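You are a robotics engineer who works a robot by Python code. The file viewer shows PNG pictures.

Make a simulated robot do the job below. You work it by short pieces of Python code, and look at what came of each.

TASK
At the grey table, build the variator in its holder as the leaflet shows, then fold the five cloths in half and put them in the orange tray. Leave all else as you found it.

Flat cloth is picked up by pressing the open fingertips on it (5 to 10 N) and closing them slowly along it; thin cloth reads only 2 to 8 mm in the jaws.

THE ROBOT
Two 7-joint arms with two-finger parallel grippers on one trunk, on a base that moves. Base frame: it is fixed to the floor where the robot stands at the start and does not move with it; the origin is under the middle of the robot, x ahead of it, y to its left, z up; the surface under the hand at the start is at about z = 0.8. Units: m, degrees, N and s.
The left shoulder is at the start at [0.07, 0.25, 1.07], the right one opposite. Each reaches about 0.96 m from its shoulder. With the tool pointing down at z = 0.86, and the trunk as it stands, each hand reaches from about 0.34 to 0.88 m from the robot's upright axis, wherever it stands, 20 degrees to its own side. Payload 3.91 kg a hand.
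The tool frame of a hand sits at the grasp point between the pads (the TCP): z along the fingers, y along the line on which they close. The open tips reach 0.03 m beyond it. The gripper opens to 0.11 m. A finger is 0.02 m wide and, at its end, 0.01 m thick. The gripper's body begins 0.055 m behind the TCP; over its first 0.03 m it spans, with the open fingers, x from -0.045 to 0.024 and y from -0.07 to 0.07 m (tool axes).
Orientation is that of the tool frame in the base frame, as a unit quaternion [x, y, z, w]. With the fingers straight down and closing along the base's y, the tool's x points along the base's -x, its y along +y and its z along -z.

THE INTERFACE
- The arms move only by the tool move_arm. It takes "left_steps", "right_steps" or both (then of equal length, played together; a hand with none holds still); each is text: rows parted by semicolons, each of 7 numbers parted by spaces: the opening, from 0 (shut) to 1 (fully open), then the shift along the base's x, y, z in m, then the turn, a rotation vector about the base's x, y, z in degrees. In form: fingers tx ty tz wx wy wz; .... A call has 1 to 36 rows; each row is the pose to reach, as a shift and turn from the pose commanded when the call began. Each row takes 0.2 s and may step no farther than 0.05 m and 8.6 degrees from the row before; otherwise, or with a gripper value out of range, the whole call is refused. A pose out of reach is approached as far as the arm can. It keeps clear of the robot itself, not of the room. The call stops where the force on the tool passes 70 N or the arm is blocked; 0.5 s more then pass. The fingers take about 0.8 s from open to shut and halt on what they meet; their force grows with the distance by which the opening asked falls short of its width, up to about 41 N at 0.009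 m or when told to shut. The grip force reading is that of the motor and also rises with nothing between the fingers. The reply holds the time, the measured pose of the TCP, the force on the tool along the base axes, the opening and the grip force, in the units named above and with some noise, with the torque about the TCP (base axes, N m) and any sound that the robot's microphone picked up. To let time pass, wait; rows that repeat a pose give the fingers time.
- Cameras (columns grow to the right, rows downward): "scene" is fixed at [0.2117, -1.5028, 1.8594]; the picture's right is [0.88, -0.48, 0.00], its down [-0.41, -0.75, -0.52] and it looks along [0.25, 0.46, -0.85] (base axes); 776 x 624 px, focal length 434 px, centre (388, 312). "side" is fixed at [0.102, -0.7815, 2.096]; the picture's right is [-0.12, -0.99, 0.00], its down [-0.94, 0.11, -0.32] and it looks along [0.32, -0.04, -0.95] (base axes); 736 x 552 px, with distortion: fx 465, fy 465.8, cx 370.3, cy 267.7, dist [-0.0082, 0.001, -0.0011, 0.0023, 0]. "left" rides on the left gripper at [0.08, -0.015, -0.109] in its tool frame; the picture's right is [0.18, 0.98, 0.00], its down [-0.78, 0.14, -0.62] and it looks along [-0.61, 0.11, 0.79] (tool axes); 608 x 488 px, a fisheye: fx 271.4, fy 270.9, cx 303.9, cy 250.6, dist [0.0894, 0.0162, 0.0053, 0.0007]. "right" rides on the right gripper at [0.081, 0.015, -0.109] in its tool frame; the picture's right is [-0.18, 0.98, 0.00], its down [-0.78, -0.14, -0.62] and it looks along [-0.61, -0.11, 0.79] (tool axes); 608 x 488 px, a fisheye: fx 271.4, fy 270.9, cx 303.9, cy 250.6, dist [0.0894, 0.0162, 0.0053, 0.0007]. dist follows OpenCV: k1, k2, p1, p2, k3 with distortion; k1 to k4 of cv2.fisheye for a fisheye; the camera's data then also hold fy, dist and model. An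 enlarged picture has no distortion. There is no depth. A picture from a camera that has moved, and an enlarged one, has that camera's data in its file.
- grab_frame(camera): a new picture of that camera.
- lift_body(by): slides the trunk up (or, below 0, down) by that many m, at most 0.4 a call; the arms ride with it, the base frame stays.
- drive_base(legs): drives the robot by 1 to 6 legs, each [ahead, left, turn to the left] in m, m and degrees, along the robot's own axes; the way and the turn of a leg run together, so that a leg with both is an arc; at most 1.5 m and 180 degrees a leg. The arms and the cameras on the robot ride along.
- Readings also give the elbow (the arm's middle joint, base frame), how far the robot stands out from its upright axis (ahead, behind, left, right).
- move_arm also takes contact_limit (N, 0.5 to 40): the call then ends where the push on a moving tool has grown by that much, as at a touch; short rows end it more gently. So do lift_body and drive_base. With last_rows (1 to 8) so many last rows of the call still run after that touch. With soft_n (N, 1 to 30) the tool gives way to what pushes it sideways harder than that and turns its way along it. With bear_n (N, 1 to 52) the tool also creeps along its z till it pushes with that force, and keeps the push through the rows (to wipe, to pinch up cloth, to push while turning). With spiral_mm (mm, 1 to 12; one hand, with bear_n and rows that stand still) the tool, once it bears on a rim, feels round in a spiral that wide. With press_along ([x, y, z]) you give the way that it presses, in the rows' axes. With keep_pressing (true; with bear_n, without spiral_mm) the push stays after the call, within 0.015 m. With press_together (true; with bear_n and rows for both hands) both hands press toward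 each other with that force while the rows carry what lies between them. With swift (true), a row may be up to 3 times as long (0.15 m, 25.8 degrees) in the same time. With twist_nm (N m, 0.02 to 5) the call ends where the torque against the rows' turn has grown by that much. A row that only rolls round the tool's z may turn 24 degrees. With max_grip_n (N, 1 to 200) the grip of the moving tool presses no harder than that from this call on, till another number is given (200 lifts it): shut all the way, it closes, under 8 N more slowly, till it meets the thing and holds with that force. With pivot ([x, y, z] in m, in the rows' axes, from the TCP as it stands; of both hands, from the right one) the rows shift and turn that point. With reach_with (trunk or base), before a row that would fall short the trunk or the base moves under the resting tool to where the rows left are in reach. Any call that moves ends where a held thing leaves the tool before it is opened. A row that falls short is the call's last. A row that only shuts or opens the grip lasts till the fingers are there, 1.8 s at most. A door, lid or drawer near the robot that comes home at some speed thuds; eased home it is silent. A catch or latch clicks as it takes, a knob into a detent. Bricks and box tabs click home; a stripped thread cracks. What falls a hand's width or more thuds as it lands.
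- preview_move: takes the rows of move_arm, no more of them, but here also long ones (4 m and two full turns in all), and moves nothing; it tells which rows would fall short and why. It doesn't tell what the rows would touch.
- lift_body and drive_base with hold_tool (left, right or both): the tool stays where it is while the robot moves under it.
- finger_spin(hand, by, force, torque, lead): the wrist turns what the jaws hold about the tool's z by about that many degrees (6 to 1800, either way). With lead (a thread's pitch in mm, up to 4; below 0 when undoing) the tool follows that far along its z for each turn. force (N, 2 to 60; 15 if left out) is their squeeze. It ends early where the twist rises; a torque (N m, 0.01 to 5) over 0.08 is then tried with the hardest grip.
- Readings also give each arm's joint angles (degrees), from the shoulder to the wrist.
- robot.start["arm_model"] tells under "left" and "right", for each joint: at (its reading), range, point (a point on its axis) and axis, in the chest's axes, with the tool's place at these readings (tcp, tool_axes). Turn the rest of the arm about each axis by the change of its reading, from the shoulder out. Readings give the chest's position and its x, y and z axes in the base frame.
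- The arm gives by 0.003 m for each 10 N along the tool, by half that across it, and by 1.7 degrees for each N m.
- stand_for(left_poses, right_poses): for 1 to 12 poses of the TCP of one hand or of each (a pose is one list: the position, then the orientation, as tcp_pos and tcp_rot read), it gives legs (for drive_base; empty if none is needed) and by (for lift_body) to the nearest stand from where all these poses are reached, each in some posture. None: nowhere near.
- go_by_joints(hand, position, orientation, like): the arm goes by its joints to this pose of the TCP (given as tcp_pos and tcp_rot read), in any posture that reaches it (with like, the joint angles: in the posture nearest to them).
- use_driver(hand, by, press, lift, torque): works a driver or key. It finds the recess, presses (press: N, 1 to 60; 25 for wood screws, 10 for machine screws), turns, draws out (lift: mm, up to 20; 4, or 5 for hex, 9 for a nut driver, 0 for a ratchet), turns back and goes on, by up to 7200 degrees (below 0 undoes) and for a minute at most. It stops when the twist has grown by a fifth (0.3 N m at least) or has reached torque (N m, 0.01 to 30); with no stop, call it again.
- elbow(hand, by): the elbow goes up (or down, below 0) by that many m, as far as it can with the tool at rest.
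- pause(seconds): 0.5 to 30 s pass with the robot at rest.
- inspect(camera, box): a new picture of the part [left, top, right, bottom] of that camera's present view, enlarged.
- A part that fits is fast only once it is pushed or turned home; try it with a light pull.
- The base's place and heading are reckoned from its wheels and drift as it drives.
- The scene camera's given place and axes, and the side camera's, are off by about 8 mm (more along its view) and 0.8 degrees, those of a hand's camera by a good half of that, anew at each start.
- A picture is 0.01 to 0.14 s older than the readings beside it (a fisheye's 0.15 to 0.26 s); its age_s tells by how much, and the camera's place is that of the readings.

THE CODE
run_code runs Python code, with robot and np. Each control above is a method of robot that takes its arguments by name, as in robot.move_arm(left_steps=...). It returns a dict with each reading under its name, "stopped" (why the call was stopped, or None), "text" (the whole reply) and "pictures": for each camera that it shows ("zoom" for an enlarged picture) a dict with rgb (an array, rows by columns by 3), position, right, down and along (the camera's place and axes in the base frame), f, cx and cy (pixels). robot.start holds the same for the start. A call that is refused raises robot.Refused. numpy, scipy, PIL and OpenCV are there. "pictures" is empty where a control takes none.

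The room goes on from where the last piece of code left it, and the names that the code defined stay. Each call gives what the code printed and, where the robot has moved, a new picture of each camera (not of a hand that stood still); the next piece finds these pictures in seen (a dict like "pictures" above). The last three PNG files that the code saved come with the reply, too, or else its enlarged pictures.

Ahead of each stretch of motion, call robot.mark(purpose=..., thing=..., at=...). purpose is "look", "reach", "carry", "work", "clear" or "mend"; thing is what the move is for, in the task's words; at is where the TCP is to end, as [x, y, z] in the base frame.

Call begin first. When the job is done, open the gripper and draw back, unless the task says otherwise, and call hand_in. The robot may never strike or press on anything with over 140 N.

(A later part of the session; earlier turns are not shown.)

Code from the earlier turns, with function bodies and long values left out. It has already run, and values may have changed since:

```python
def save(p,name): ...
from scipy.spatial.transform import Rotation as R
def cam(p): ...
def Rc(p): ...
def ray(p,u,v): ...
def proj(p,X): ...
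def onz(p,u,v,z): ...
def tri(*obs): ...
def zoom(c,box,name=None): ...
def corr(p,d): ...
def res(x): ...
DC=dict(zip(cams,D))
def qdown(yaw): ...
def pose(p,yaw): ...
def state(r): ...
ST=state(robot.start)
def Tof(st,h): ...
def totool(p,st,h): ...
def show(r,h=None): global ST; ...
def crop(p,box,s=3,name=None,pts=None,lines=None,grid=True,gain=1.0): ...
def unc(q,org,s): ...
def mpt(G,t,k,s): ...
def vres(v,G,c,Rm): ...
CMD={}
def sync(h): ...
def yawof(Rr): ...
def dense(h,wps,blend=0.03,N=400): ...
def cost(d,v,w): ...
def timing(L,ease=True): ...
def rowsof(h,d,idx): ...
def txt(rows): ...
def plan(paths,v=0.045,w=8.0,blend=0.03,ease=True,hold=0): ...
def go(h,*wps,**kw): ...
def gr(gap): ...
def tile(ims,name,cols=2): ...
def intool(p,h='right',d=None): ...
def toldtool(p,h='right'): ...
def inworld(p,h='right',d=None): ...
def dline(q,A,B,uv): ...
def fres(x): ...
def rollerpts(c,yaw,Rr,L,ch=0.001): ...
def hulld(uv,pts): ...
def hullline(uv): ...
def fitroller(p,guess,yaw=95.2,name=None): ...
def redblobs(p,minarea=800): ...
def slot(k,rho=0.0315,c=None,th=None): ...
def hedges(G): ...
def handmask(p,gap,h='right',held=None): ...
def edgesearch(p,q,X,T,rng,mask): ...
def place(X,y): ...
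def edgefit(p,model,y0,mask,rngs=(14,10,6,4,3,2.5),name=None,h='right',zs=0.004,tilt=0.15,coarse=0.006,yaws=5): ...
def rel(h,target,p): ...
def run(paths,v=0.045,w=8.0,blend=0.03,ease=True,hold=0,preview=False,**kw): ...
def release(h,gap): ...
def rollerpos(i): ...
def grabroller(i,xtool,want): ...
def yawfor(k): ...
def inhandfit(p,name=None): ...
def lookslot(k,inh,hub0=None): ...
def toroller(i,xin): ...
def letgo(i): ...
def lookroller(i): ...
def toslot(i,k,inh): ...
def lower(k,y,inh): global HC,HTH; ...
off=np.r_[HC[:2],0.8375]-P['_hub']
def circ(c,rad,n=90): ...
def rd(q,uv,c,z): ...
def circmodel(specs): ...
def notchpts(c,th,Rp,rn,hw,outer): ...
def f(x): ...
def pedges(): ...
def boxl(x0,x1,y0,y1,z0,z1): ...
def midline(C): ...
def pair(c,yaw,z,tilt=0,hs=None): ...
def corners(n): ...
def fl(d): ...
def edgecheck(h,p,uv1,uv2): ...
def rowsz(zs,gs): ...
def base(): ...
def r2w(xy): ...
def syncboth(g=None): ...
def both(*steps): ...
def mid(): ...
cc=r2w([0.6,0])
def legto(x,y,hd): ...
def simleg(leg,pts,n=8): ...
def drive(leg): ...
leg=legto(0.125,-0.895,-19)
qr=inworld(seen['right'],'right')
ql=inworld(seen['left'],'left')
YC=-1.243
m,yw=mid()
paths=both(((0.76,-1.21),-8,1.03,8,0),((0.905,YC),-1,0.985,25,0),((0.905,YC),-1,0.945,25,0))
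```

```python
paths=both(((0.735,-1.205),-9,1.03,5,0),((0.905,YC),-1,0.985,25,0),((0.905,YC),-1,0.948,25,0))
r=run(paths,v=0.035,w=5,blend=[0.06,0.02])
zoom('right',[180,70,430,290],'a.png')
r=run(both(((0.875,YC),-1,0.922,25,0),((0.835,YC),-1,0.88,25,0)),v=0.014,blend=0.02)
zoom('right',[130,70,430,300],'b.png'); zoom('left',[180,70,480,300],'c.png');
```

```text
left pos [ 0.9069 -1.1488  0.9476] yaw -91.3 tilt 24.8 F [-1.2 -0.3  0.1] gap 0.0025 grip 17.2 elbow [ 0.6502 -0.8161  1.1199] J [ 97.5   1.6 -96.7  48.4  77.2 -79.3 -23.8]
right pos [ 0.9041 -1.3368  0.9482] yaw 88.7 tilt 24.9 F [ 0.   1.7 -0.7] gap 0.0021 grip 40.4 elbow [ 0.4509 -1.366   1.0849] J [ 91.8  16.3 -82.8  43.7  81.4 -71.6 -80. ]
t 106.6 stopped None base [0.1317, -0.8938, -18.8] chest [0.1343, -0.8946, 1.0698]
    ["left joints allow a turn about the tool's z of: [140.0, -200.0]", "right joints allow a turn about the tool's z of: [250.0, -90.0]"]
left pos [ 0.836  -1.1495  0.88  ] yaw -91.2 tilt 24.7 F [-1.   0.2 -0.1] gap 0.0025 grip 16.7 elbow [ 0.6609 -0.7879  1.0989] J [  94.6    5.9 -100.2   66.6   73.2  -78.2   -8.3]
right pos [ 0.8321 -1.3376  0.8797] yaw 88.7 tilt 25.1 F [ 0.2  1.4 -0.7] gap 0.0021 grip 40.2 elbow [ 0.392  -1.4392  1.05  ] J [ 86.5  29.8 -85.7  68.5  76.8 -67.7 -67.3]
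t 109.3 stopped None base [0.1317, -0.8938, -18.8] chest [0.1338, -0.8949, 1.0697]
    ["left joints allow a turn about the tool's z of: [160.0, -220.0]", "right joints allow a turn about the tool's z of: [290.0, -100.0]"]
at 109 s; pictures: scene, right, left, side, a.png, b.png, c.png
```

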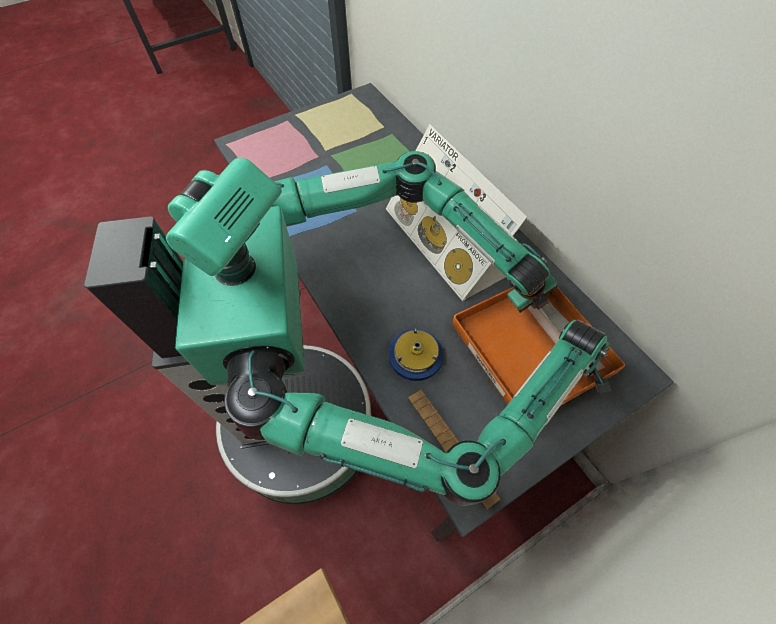

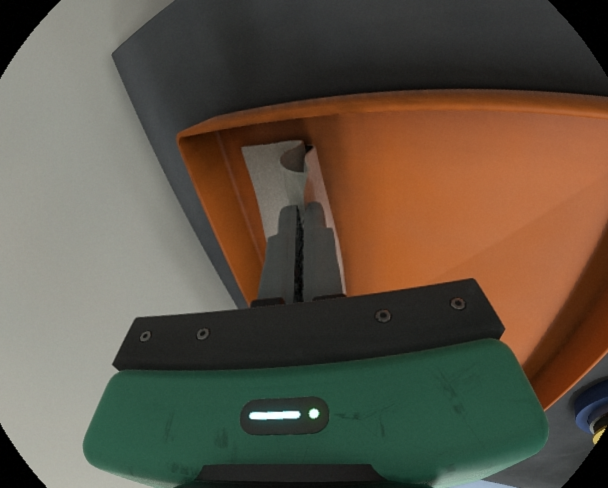

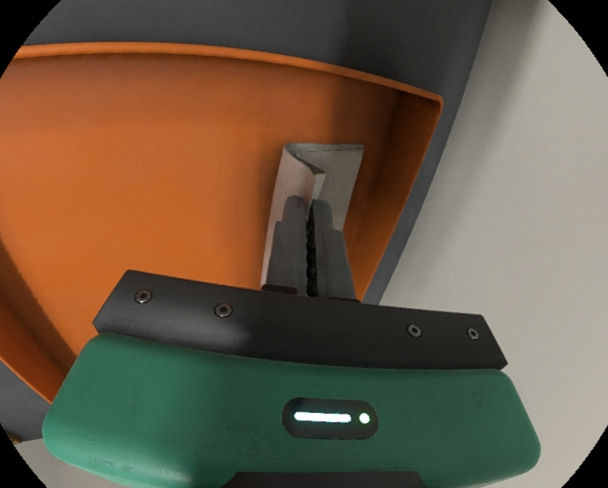

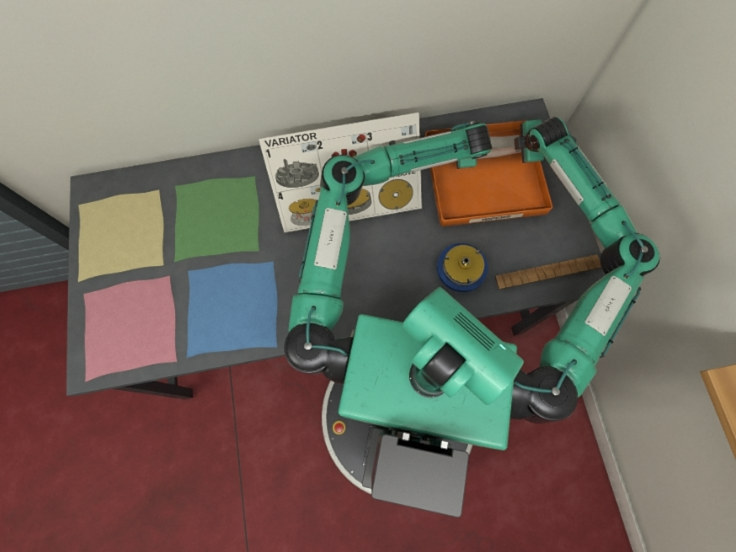

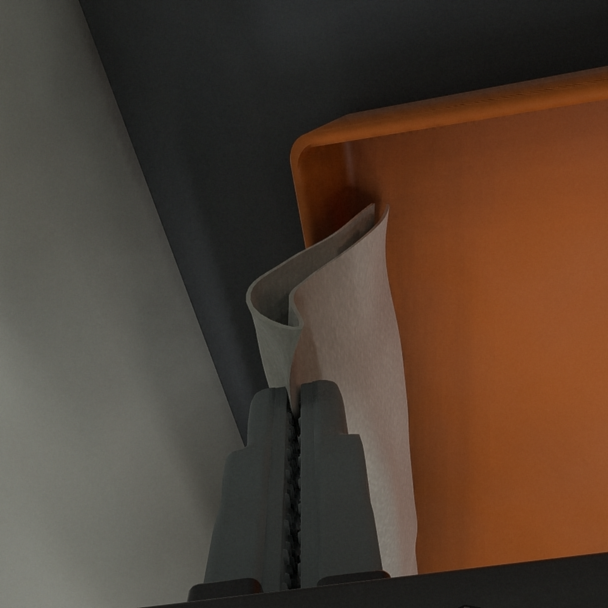

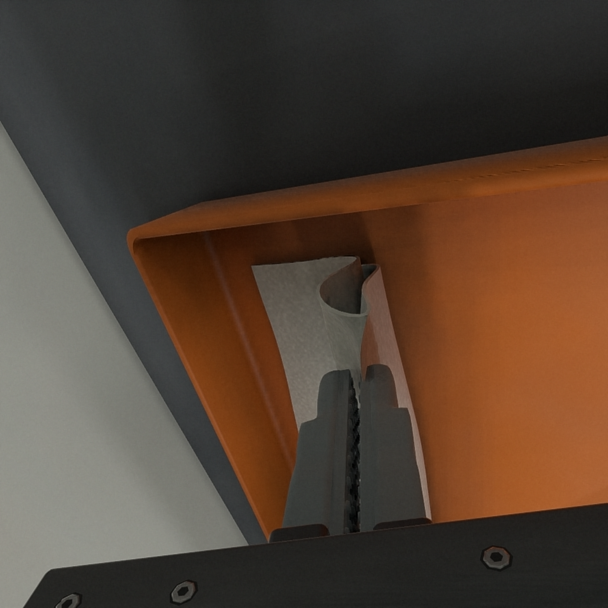

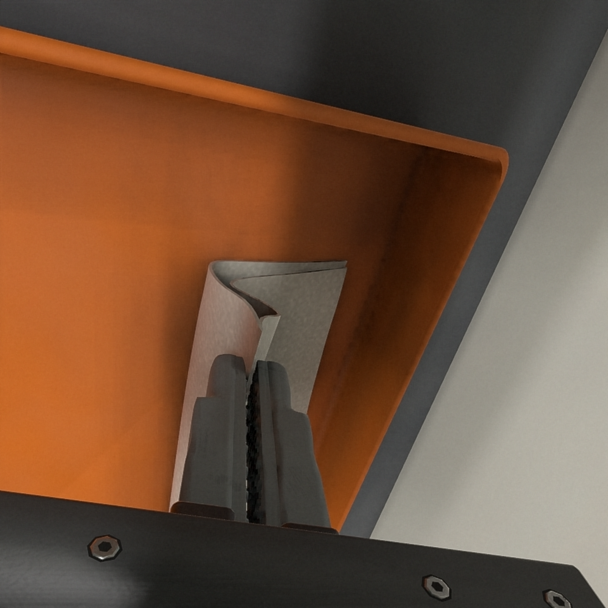

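```python
qr=inworld(seen['right'],'right'); ql=inworld(seen['left'],'left')
print(onz(qr,242,146,0.807),onz(ql,364,145,0.807))
r=run(both(((0.805,YC),-1,0.858,28,0),((0.783,YC),-1,0.844,30,0)),v=0.014,blend=0.01)
zoom('right',[130,90,430,300],'b.png'); zoom('left',[180,90,480,300],'c.png');
```

```text
[ 0.9125 -1.3713  0.807 ] [ 0.9126 -1.1214  0.807 ]
left pos [ 0.7847 -1.1485  0.8445] yaw -91.3 tilt 29.8 F [-1.1  0.7  0.2] gap 0.0025 grip 17.6 elbow [ 0.663  -0.7829  1.0881] J [  93.2    6.7 -103.4   78.2   65.2  -78.9    4.4]
right pos [ 0.7822 -1.3374  0.8443] yaw 88.7 tilt 30.0 F [ 0.   1.  -0.7] gap 0.0021 grip 40.3 elbow [ 0.3419 -1.477   1.0268] J [ 82.1  38.7 -86.4  83.7  69.1 -61.4 -58.7]
t 111.5 stopped None base [0.1317, -0.8938, -18.8] chest [0.1335, -0.8946, 1.0701]
    ["left joints allow a turn about the tool's z of: [180.0, -210.0]", "right joints allow a turn about the tool's z of: [290.0, -110.0]"]
at 112 s; pictures: scene, right, left, side, b.png, c.png
```

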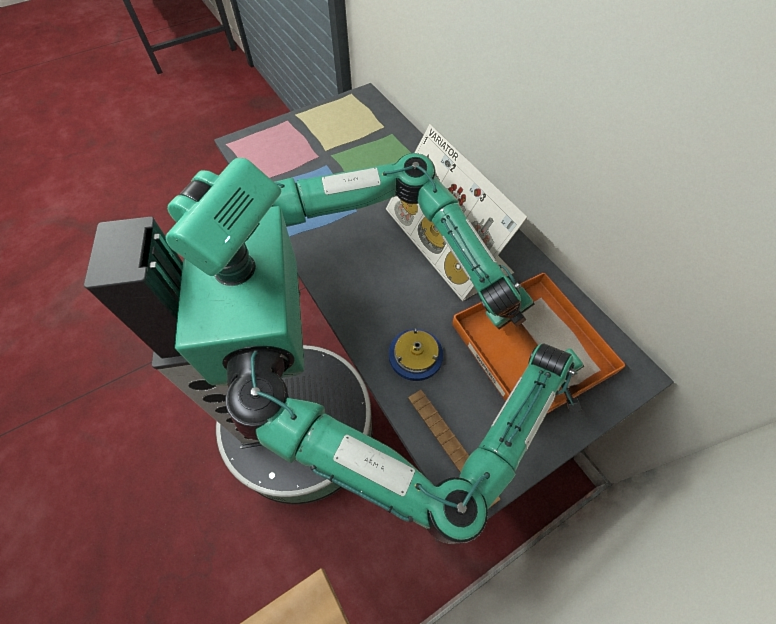

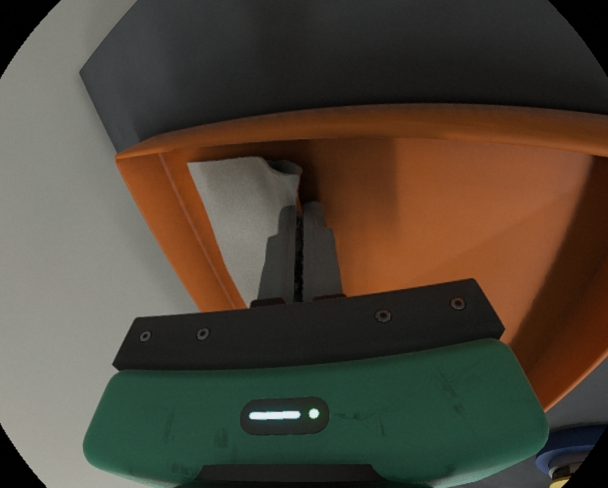

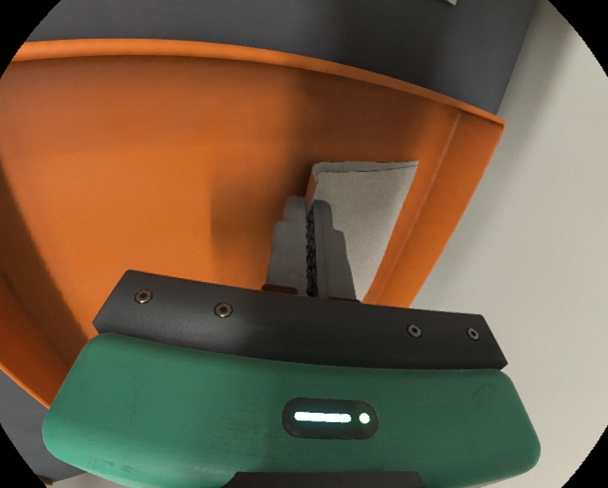

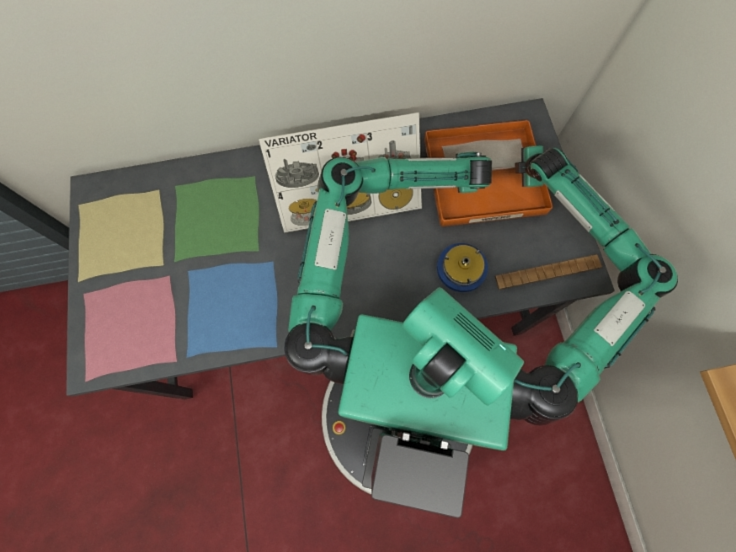

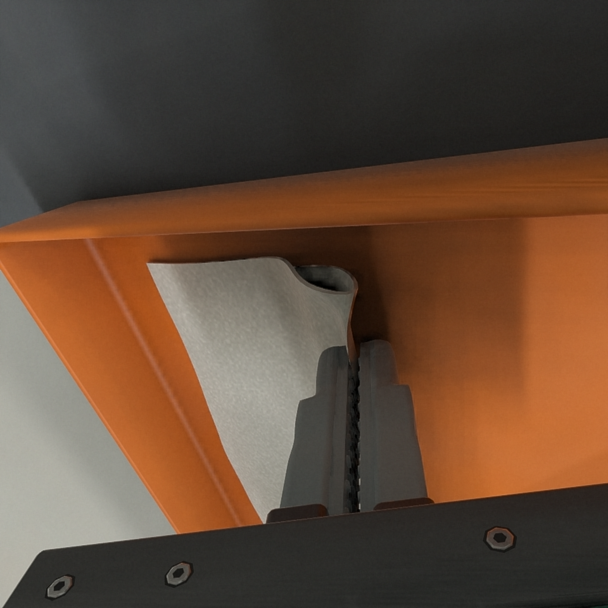

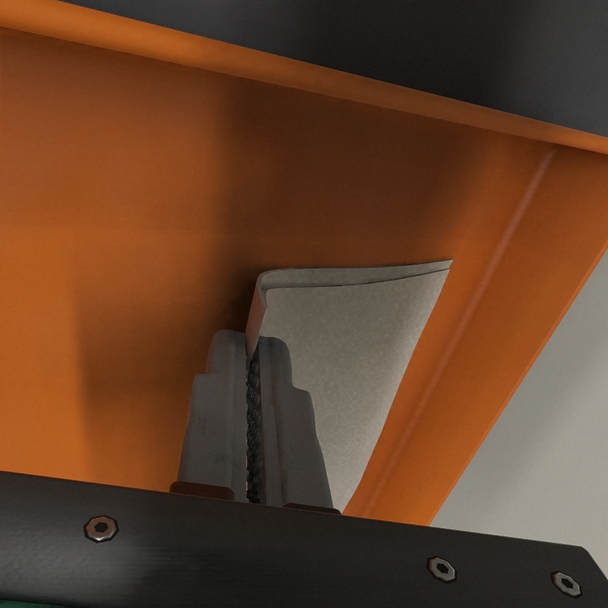

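```python
def letcloth(xe,ze,yc,yaw=-1,tilt=30):
    robot.mark(purpose='clear',thing='cloth',at=[xe-0.04,yc-0.095,ze+0.05])
    rows={}
    Q=both(((xe-0.002,yc),yaw,ze+0.003,tilt,gr(0.02)))
    r=run(Q,ease=False)
    cc=r2w([0.58,0])
    return run(both(((xe-0.03,yc),yaw,ze+0.025,tilt,gr(0.025)),((0.71,yc+0.01),yaw-3,0.96,15,gr(0.04)),(cc,base()[1],1.0,0,gr(0.05))),v=0.03,w=6,blend=[0.015,0.05],hold=1)
r=letcloth(0.783,0.844,YC)
zoom('side',[415,110,565,230],'a.png'); zoom('right',[0,0,330,300],'b.png');
```

```text
left pos [ 0.7829 -1.1482  0.8464] yaw -91.3 tilt 29.8 F [-1.3  1.5  0.1] gap 0.0205 grip 0.0 elbow [ 0.663  -0.782   1.0889] J [  93.3    6.7 -103.3   78.5   65.3  -79.2    4.6]
right pos [ 0.7798 -1.3379  0.8471] yaw 88.6 tilt 30.0 F [ 0.1  0.4 -0.8] gap 0.0201 grip 0.1 elbow [ 0.3401 -1.479   1.028 ] J [ 82.3  39.1 -86.2  84.3  69.2 -61.7 -58.6]
t 112.3 stopped None base [0.1317, -0.8938, -18.8] chest [0.1336, -0.8946, 1.0701]
    ["left joints allow a turn about the tool's z of: [180.0, -210.0]", "right joints allow a turn about the tool's z of: [290.0, -110.0]"]
left pos [ 0.7112 -0.9917  1.0005] yaw -109.4 tilt 0.3 F [ 0.   0.5 -0.3] gap 0.0486 grip 0.1 elbow [ 0.668  -0.6239  1.14  ] J [100.8  29.3 -86.5  96.3 100.4 -97.3 -22.4]
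right pos [ 0.6498 -1.1688  1.0001] yaw 70.8 tilt 0.1 F [-0.2  0.4  0.1] gap 0.0511 grip 0.1 elbow [ 0.3939 -1.431   1.1259] J [ 98.3  28.5 -83.1  96.1  98.2 -99.9 -21.2]
t 115.9 stopped None base [0.1317, -0.8938, -18.8] chest [0.1336, -0.8935, 1.0716]
    ["left joints allow a turn about the tool's z of: [150.0, -200.0]", "right joints allow a turn about the tool's z of: [220.0, -150.0]"]
at 116 s; pictures: scene, right, left, side, a.png, b.png
```

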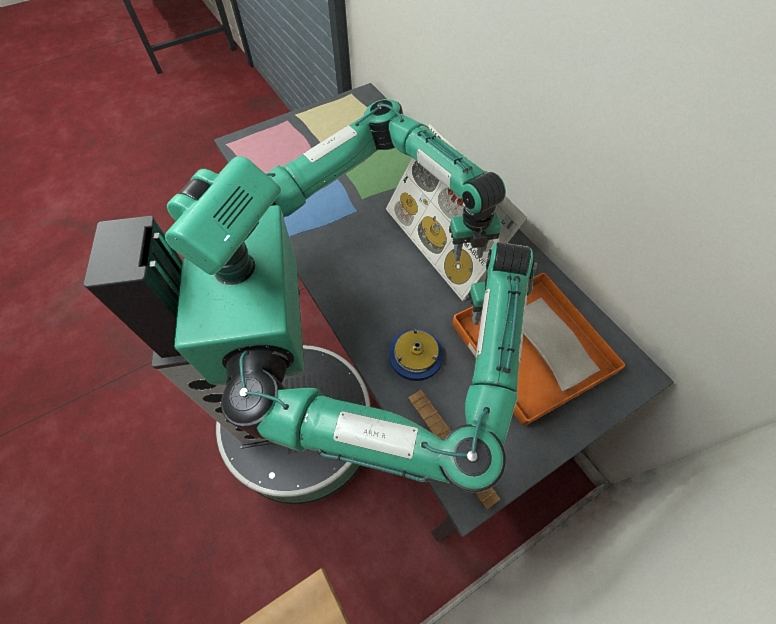

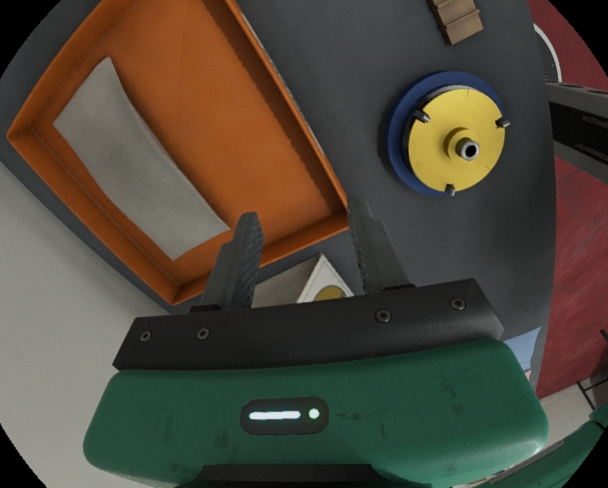

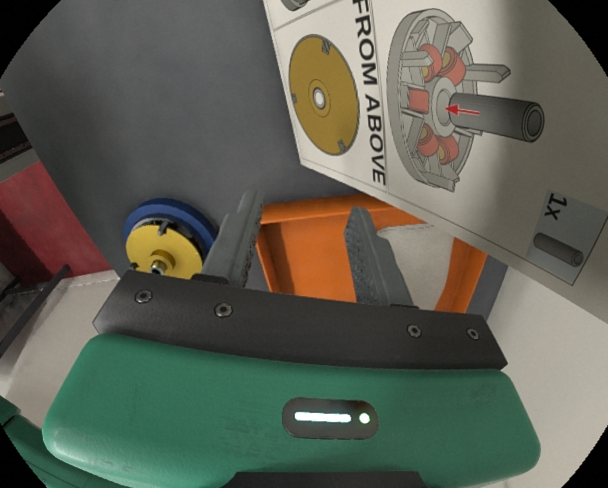

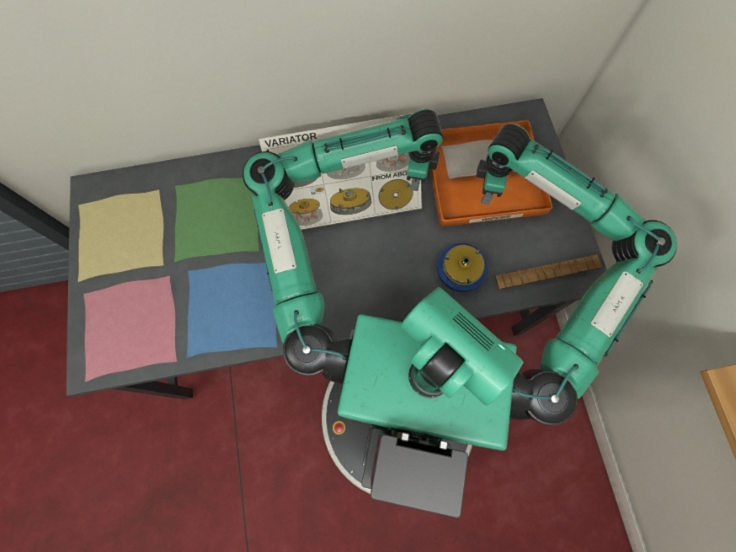

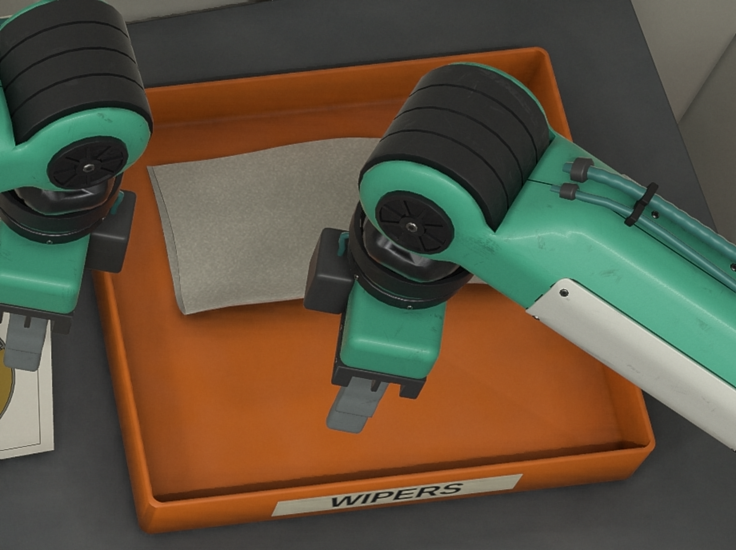

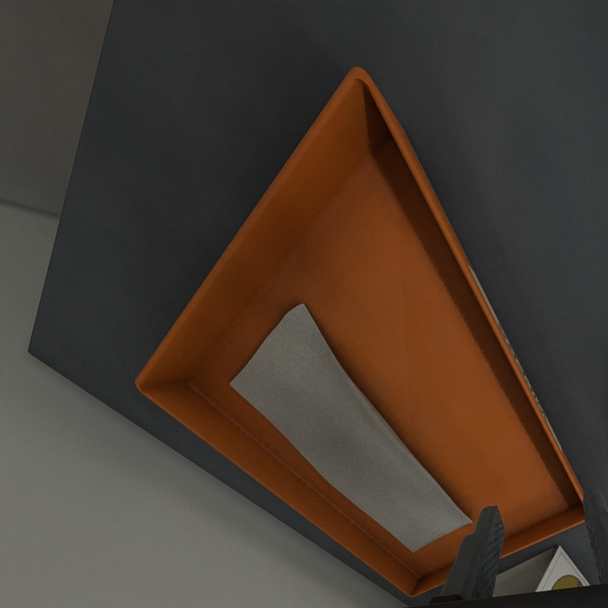

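```python
qr=inworld(seen['right'],'right')
print('white',[onz(qr,*uv,0.808) for uv in[(108,57),(53,123),(174,261),(230,231)]],'sleeve',onz(qr,469,150,0.8685))
def standfor(n,ahead=0.58,hd=None):
    c,yw=midline(corners(n)+off); hd=yw if hd is None else hd; a=np.radians(hd); return c[0]-ahead*np.cos(a),c[1]-ahead*np.sin(a),hd
st=standfor('b'); leg=legto(*st); print(st,leg); print(simleg(leg,[(0.64,0.12),(0.43,-0.42)]))
c,yw=midline(corners('b')+off)
robot.mark(purpose='reach',thing='blue cloth',at=[c[0],c[1]-0.095,0.832])
r=drive(leg)
zoom('side',[415,110,565,230],'a.png'); zoom('scene',[500,275,630,410],'b.png');
```

```text
white [array([ 0.7769, -1.3672,  0.808 ]), array([ 0.898 , -1.3683,  0.808 ]), array([ 0.9066, -1.1169,  0.808 ]), array([ 0.7939, -1.1153,  0.808 ])] sleeve [ 0.5027 -1.1078  0.8685]
(np.float64(-0.11495316431998848), np.float64(-0.42957317369455816), np.float64(-0.25059162452247047)) [-0.32147624419620024, 0.41883619856392135, 18.54940837547753]
[[ 0.1317 -0.8938  0.7762 -0.9865  0.4034 -1.43  ]
 [ 0.1059 -0.8229  0.754  -0.8857  0.4021 -1.346 ]
 [ 0.0768 -0.7534  0.7271 -0.7861  0.3969 -1.2621]
 [ 0.0445 -0.6852  0.6957 -0.6878  0.3878 -1.1786]
 [ 0.0091 -0.6186  0.6597 -0.5911  0.3748 -1.0956]
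 [-0.0293 -0.5537  0.6193 -0.4962  0.3581 -1.0133]
 [-0.0707 -0.4906  0.5746 -0.4032  0.3375 -0.9319]
 [-0.115  -0.4296  0.5256 -0.3124  0.3132 -0.8514]]
left pos [ 0.4644 -0.3414  0.9993] yaw -90.6 tilt 0.3 F [-0.2  0.  -0.1] gap 0.0486 grip 0.1 elbow [ 0.305  -0.007   1.1401] J [100.8  29.1 -86.5  96.  100.4 -97.4 -22.4]
right pos [ 0.4633 -0.5282  0.9992] yaw 89.5 tilt 0.2 F [0.3 0.  0.1] gap 0.0511 grip 0.0 elbow [ 0.304  -0.8571  1.126 ] J [ 98.3  28.5 -83.2  95.9  98.1 -99.9 -21.3]
t 119.1 stopped None base [-0.1215, -0.4295, -0.2] chest [-0.1149, -0.432, 1.0714]
at 119 s; pictures: scene, right, left, side, a.png, b.png
```

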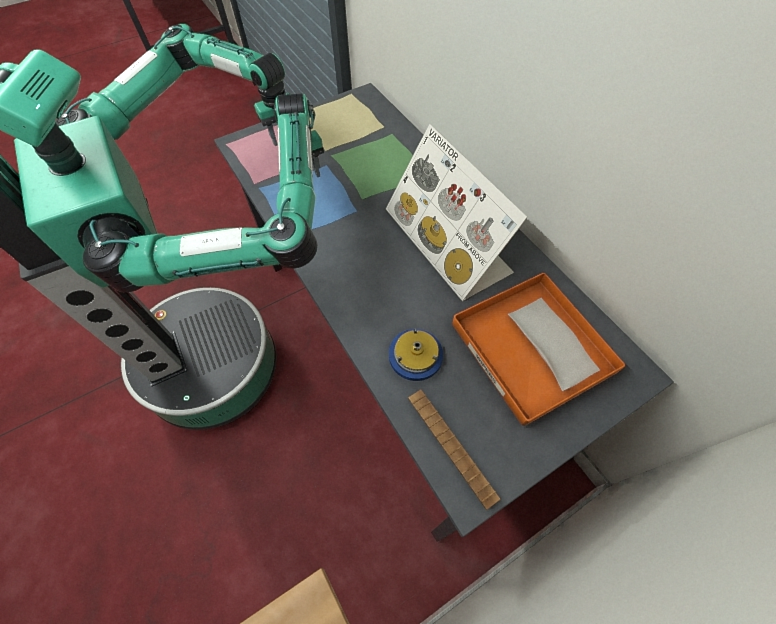

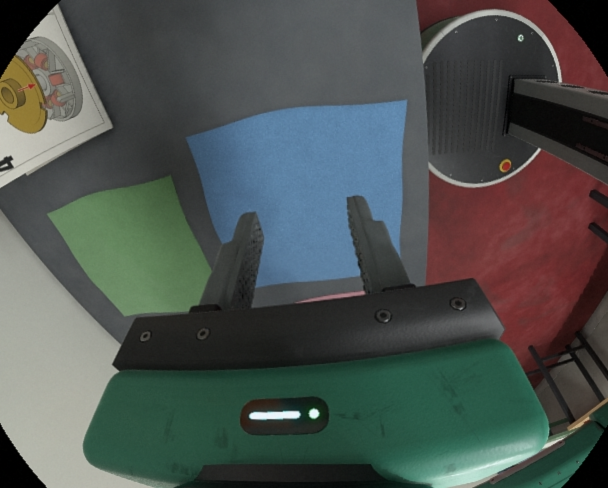

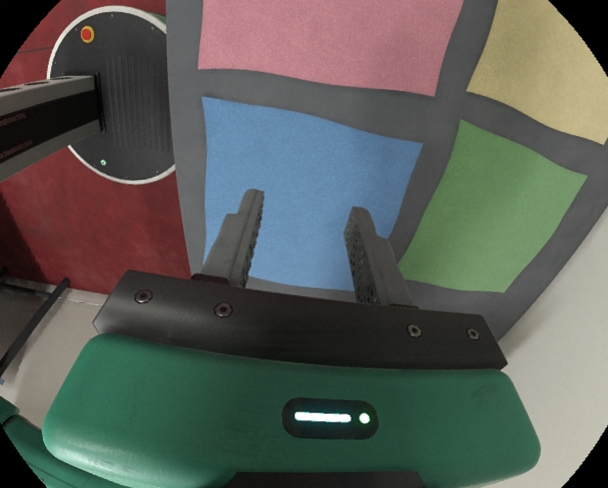

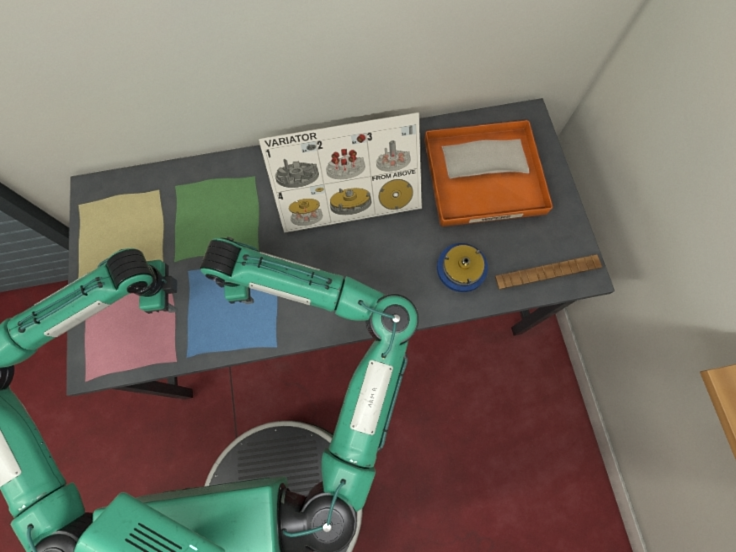

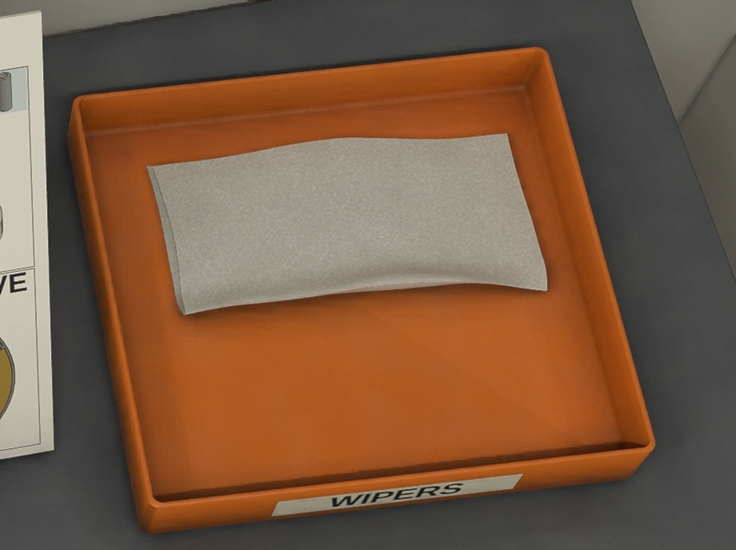

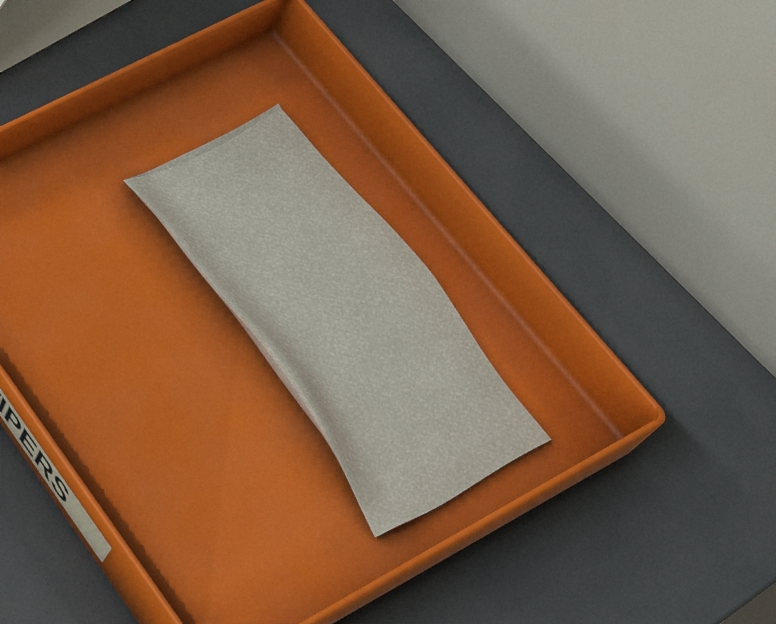

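```python
def fx(c,box,name=None): return corr(zoom(c,box,name),DC[c])
TS=fx('side',[415,110,565,230]); TC=fx('scene',[500,275,630,410])
for a,b in[((186,314),(124,181)),((547,290),(376,536)),((148,167),(279,104)),((507,133),(551,440))]: print(tri((TS,*a),(TC,*b)))
def findcloth(pr,pl,z=0.803):
    qr=inworld(seen['right'],'right'); ql=inworld(seen['left'],'left')
    FR,NR=[onz(qr,*uv,z) for uv in pr]; NL,FL=[onz(ql,*uv,z) for uv in pl]
    C=np.array([NL,FL,FR,NR]); print(C[:,:2],np.linalg.norm(C-np.roll(C,1,0),axis=1)); return C
C=findcloth([(187,137),(407,100)],[(202,96),(423,143)]); print('drift',(C-corners('b')).mean(0))
c,yw=midline(C); print(c,yw)
HS_=0.095
r=run(both((c,yw,0.87,0,gr(0.05)),(c,yw,0.842,0,gr(0.05))),v=0.04,blend=0.01,hold=2)
```

```text
(array([ 0.792 , -1.1131,  0.8174]), np.float64(6.558815169188187e-05))
(array([ 0.7841, -1.3612,  0.8107]), np.float64(0.00010515437263921403))
(array([ 0.9142, -1.1095,  0.8091]), np.float64(0.0006750790724117844))
(array([ 0.9091, -1.3623,  0.8103]), np.float64(0.00013704388360465884))
[[ 0.3452 -0.3097]
 [ 0.5943 -0.3176]
 [ 0.592  -0.5642]
 [ 0.3448 -0.5581]] [0.2484 0.2492 0.2466 0.2472]
drift [ 0.0023 -0.0114 -0.001 ]
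[ 0.4691 -0.4374] -0.3039039210093015
left pos [ 0.4682 -0.3414  0.8422] yaw -90.6 tilt 0.4 F [-0.2  0.5  0.1] gap 0.0486 grip 0.0 elbow [ 0.31   -0.0039  1.0601] J [ 88.7  29.5 -93.3  97.6  88.4 -86.  -22.2]
right pos [ 0.4675 -0.5318  0.8422] yaw 89.4 tilt 0.2 F [-0.2 -0.1  0.2] gap 0.0511 grip 0.1 elbow [ 0.3031 -0.866   1.047 ] J [ 86.4  29.8 -90.3  97.7  86.3 -88.3 -21.8]
t 120.7 stopped None base [-0.1214, -0.4296, -0.2] chest [-0.1155, -0.4314, 1.0692]
    ["left joints allow a turn about the tool's z of: [140.0, -190.0]", "right joints allow a turn about the tool's z of: [190.0, -150.0]"]
at 121 s; pictures: scene, right, left, side, 232_zoom.png, 233_zoom.png
```

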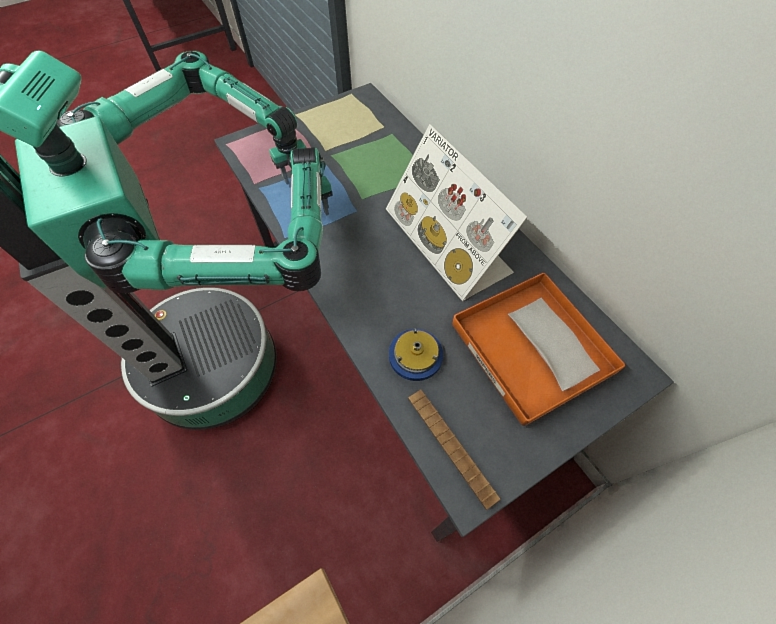

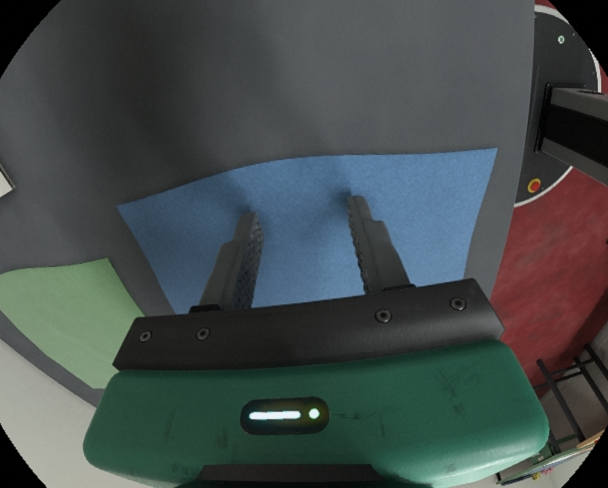

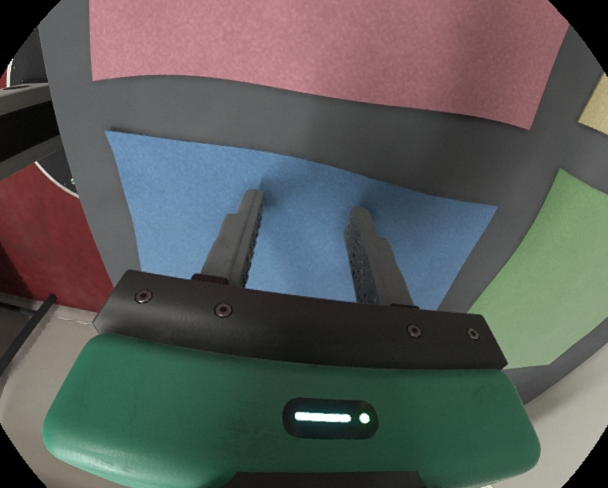

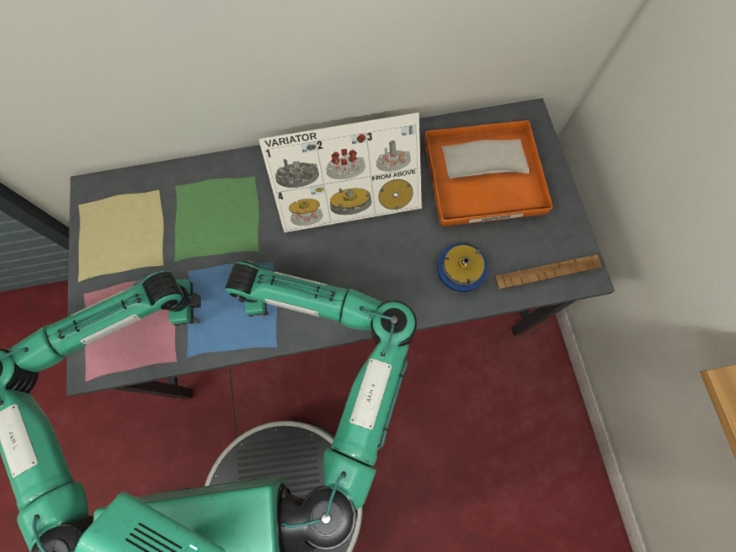

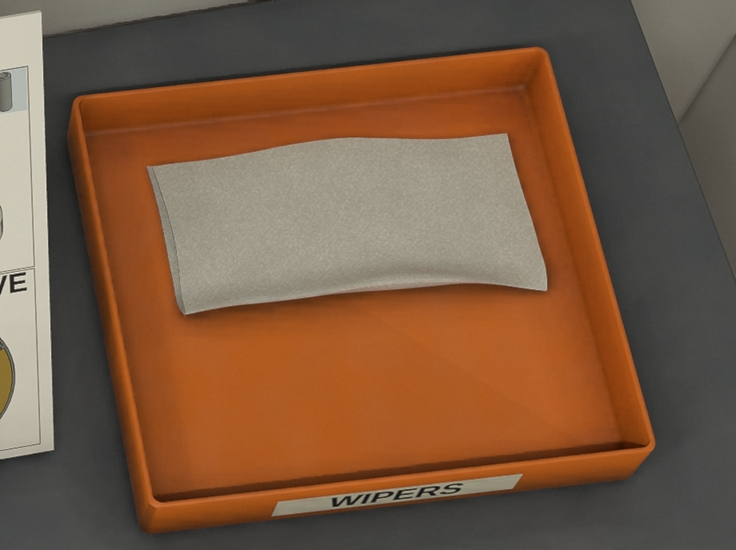

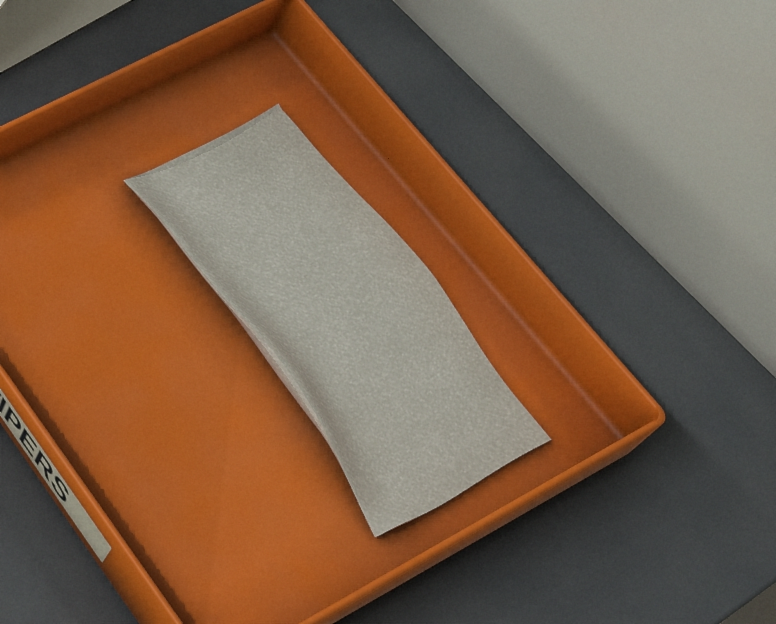

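```python
def pinch(name,pr,pl):
    mr=edgecheck('right',seen['right'],*pr); ml=edgecheck('left',seen['left'],*pl)
    u=(ml-mr)[:2]; u/=np.linalg.norm(u); n=np.array([u[1],-u[0],0]); g=gr(0.05); out={}
    for h,m_ in(('left',ml),('right',mr)):
        d=n*((m_-CMD[h][0])@n); dz=-(CMD[h][0][2]-0.8345); print(h,'shift',d,dz)
        out[h+'_steps']=txt([[g,d[0],d[1],dz*0.55,0,0,0]]+[[g,d[0],d[1],dz,0,0,0]]*4)
    robot.mark(purpose='work',thing=name,at=[*CMD['right'][0][:2],0.832])
    r=robot.move_arm(**out,bear_n=7); show(r)
    if min(r['left_wrist_force'][2],r['right_wrist_force'][2])<4.5: print('not pressing yet'); return r
    gs=[g*0.75,g*0.5,g*0.25,0]
    r=robot.move_arm(left_steps=rowsz([0]*4,gs),right_steps=rowsz([0]*4,gs),bear_n=7); show(r); syncboth(0.0)
    zoom('right',[110,120,510,300],'a.png'); zoom('left',[100,110,510,300],'b.png')
    return r
r=pinch('blue cloth',[(117,207),(497,148)],[(105,130),(498,207)])
```

```text
right z 0.8009 [ 0.593  -0.5612  0.8009] [ 0.3431 -0.5557  0.8009] middle in tool [ 0.0265 -0.0009  0.0413]
left z 0.803 [ 0.3436 -0.3078  0.803 ] [ 0.5935 -0.3152  0.803 ] middle in tool [0.0294 0.0005 0.0389]
left shift [ 0.0003 -0.      0.    ] -0.007699999999999929
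right shift [ 0.0006 -0.      0.    ] -0.007699999999999929
left pos [ 0.4683 -0.3414  0.8317] yaw -90.6 tilt 0.2 F [-2.5  1.6  9.5] gap 0.0485 grip 0.2 elbow [ 0.3109 -0.0058  1.053 ] J [ 87.6  29.3 -93.6  96.9  87.5 -85.4 -22.5]
right pos [ 0.467  -0.5313  0.8318] yaw 89.4 tilt 0.3 F [-1.2 -0.9  7.4] gap 0.0486 grip 2.1 elbow [ 0.3029 -0.865   1.0402] J [ 85.3  29.6 -90.6  97.1  85.7 -87.6 -22.3]
t 122.0 stopped None base [-0.1215, -0.4296, -0.2] chest [-0.1176, -0.431, 1.069]
    ["left joints allow a turn about the tool's z of: [140.0, -190.0]", "right joints allow a turn about the tool's z of: [190.0, -150.0]"]
left pos [ 0.4685 -0.3422  0.8322] yaw -90.6 tilt 0.2 F [-0.1 -0.8  5.2] gap 0.004 grip 5.6 elbow [ 0.3109 -0.0058  1.053 ] J [ 87.5  29.3 -93.3  97.1  87.2 -85.5 -22.2]
right pos [ 0.4673 -0.5314  0.8318] yaw 89.5 tilt 0.0 F [-1.2  1.5  9.3] gap 0.0023 grip 41.3 elbow [ 0.3029 -0.865   1.0402] J [ 85.3  29.7 -90.4  97.3  85.4 -87.7 -22.2]
t 129.2 stopped None base [-0.1214, -0.4296, -0.2] chest [-0.1168, -0.4313, 1.0692]
    ["left joints allow a turn about the tool's z of: [140.0, -190.0]", "right joints allow a turn about the tool's z of: [190.0, -150.0]"]
at 129 s; pictures: scene, right, left, side, a.png, b.png
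```

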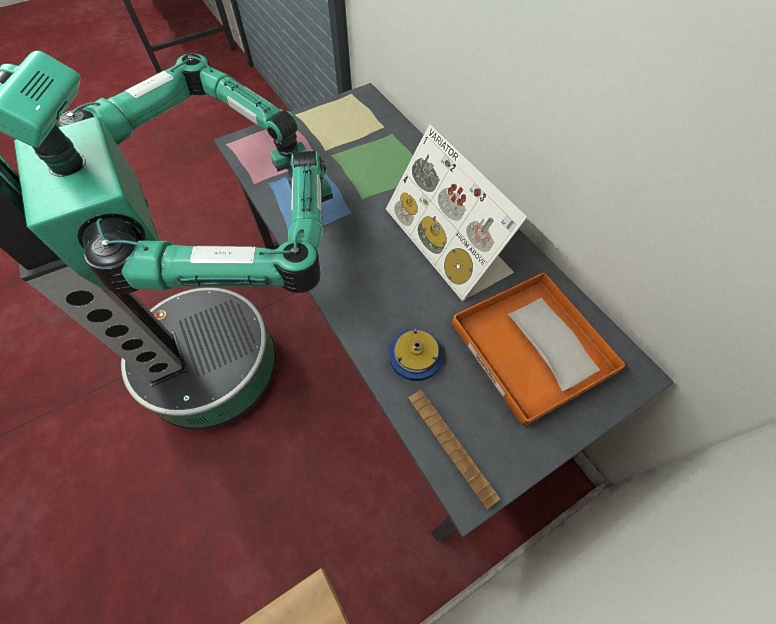

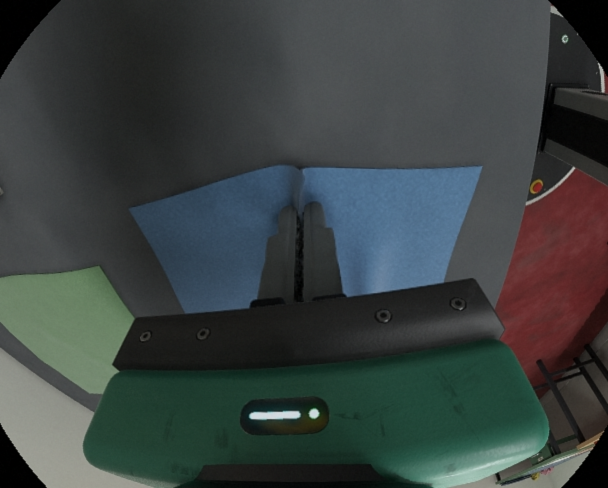

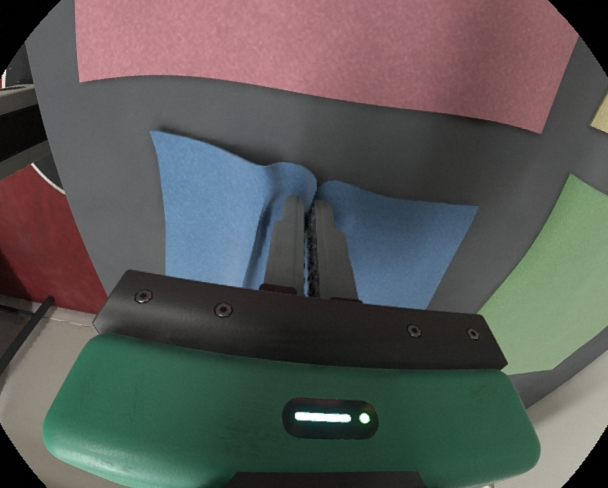

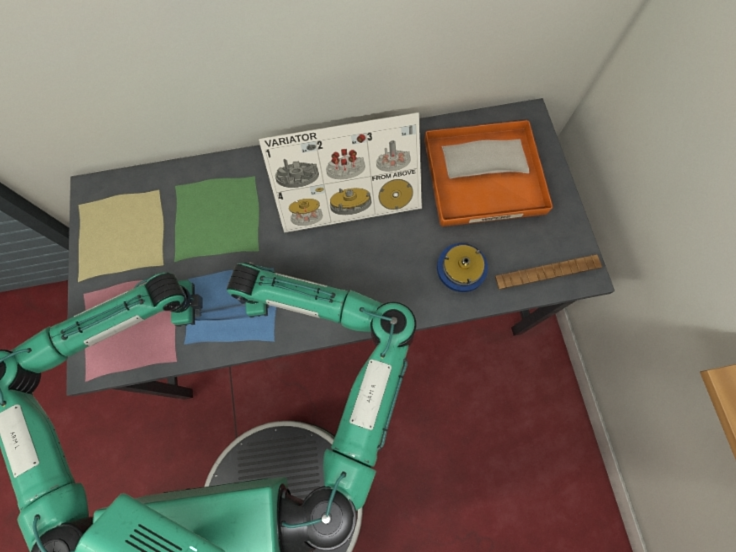

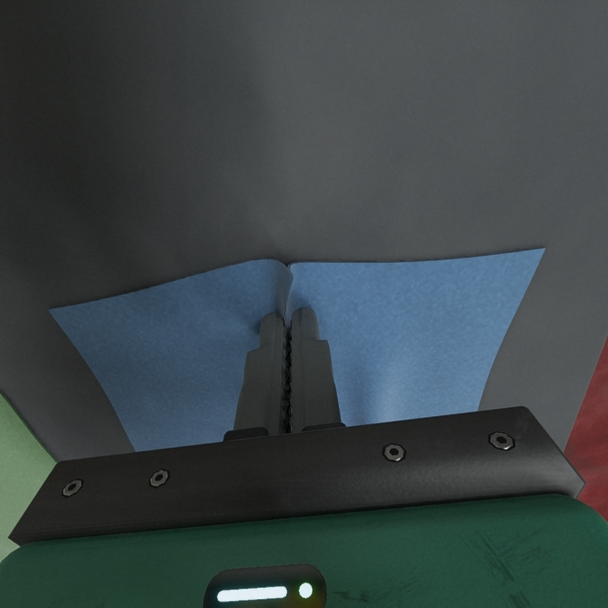

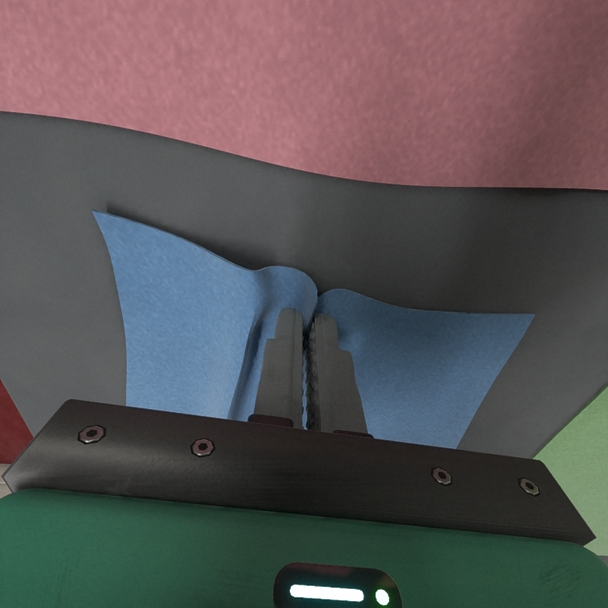

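```python
r=robot.pause(seconds=0.5); show(r)
zoom('left',[120,110,500,300],'a.png'); zoom('left',[250,150,370,270],'b.png'); zoom('side',[165,255,295,355],'c.png');
```

```text
left pos [ 0.4685 -0.3422  0.8321] yaw -90.6 tilt 0.2 F [-0.2 -0.5  6. ] gap 0.004 grip 5.8 elbow [ 0.3109 -0.0058  1.053 ] J [ 87.5  29.3 -93.3  97.1  87.1 -85.5 -22.2]
right pos [ 0.4673 -0.5314  0.8318] yaw 89.5 tilt 0.0 F [-1.   1.4  8.7] gap 0.0023 grip 41.1 elbow [ 0.3029 -0.865   1.0402] J [ 85.3  29.7 -90.4  97.3  85.4 -87.6 -22.2]
t 129.7 stopped None base [-0.1214, -0.4296, -0.2] chest [-0.1169, -0.4313, 1.0692]
at 130 s; pictures: scene, side, a.png, b.png, c.png
```

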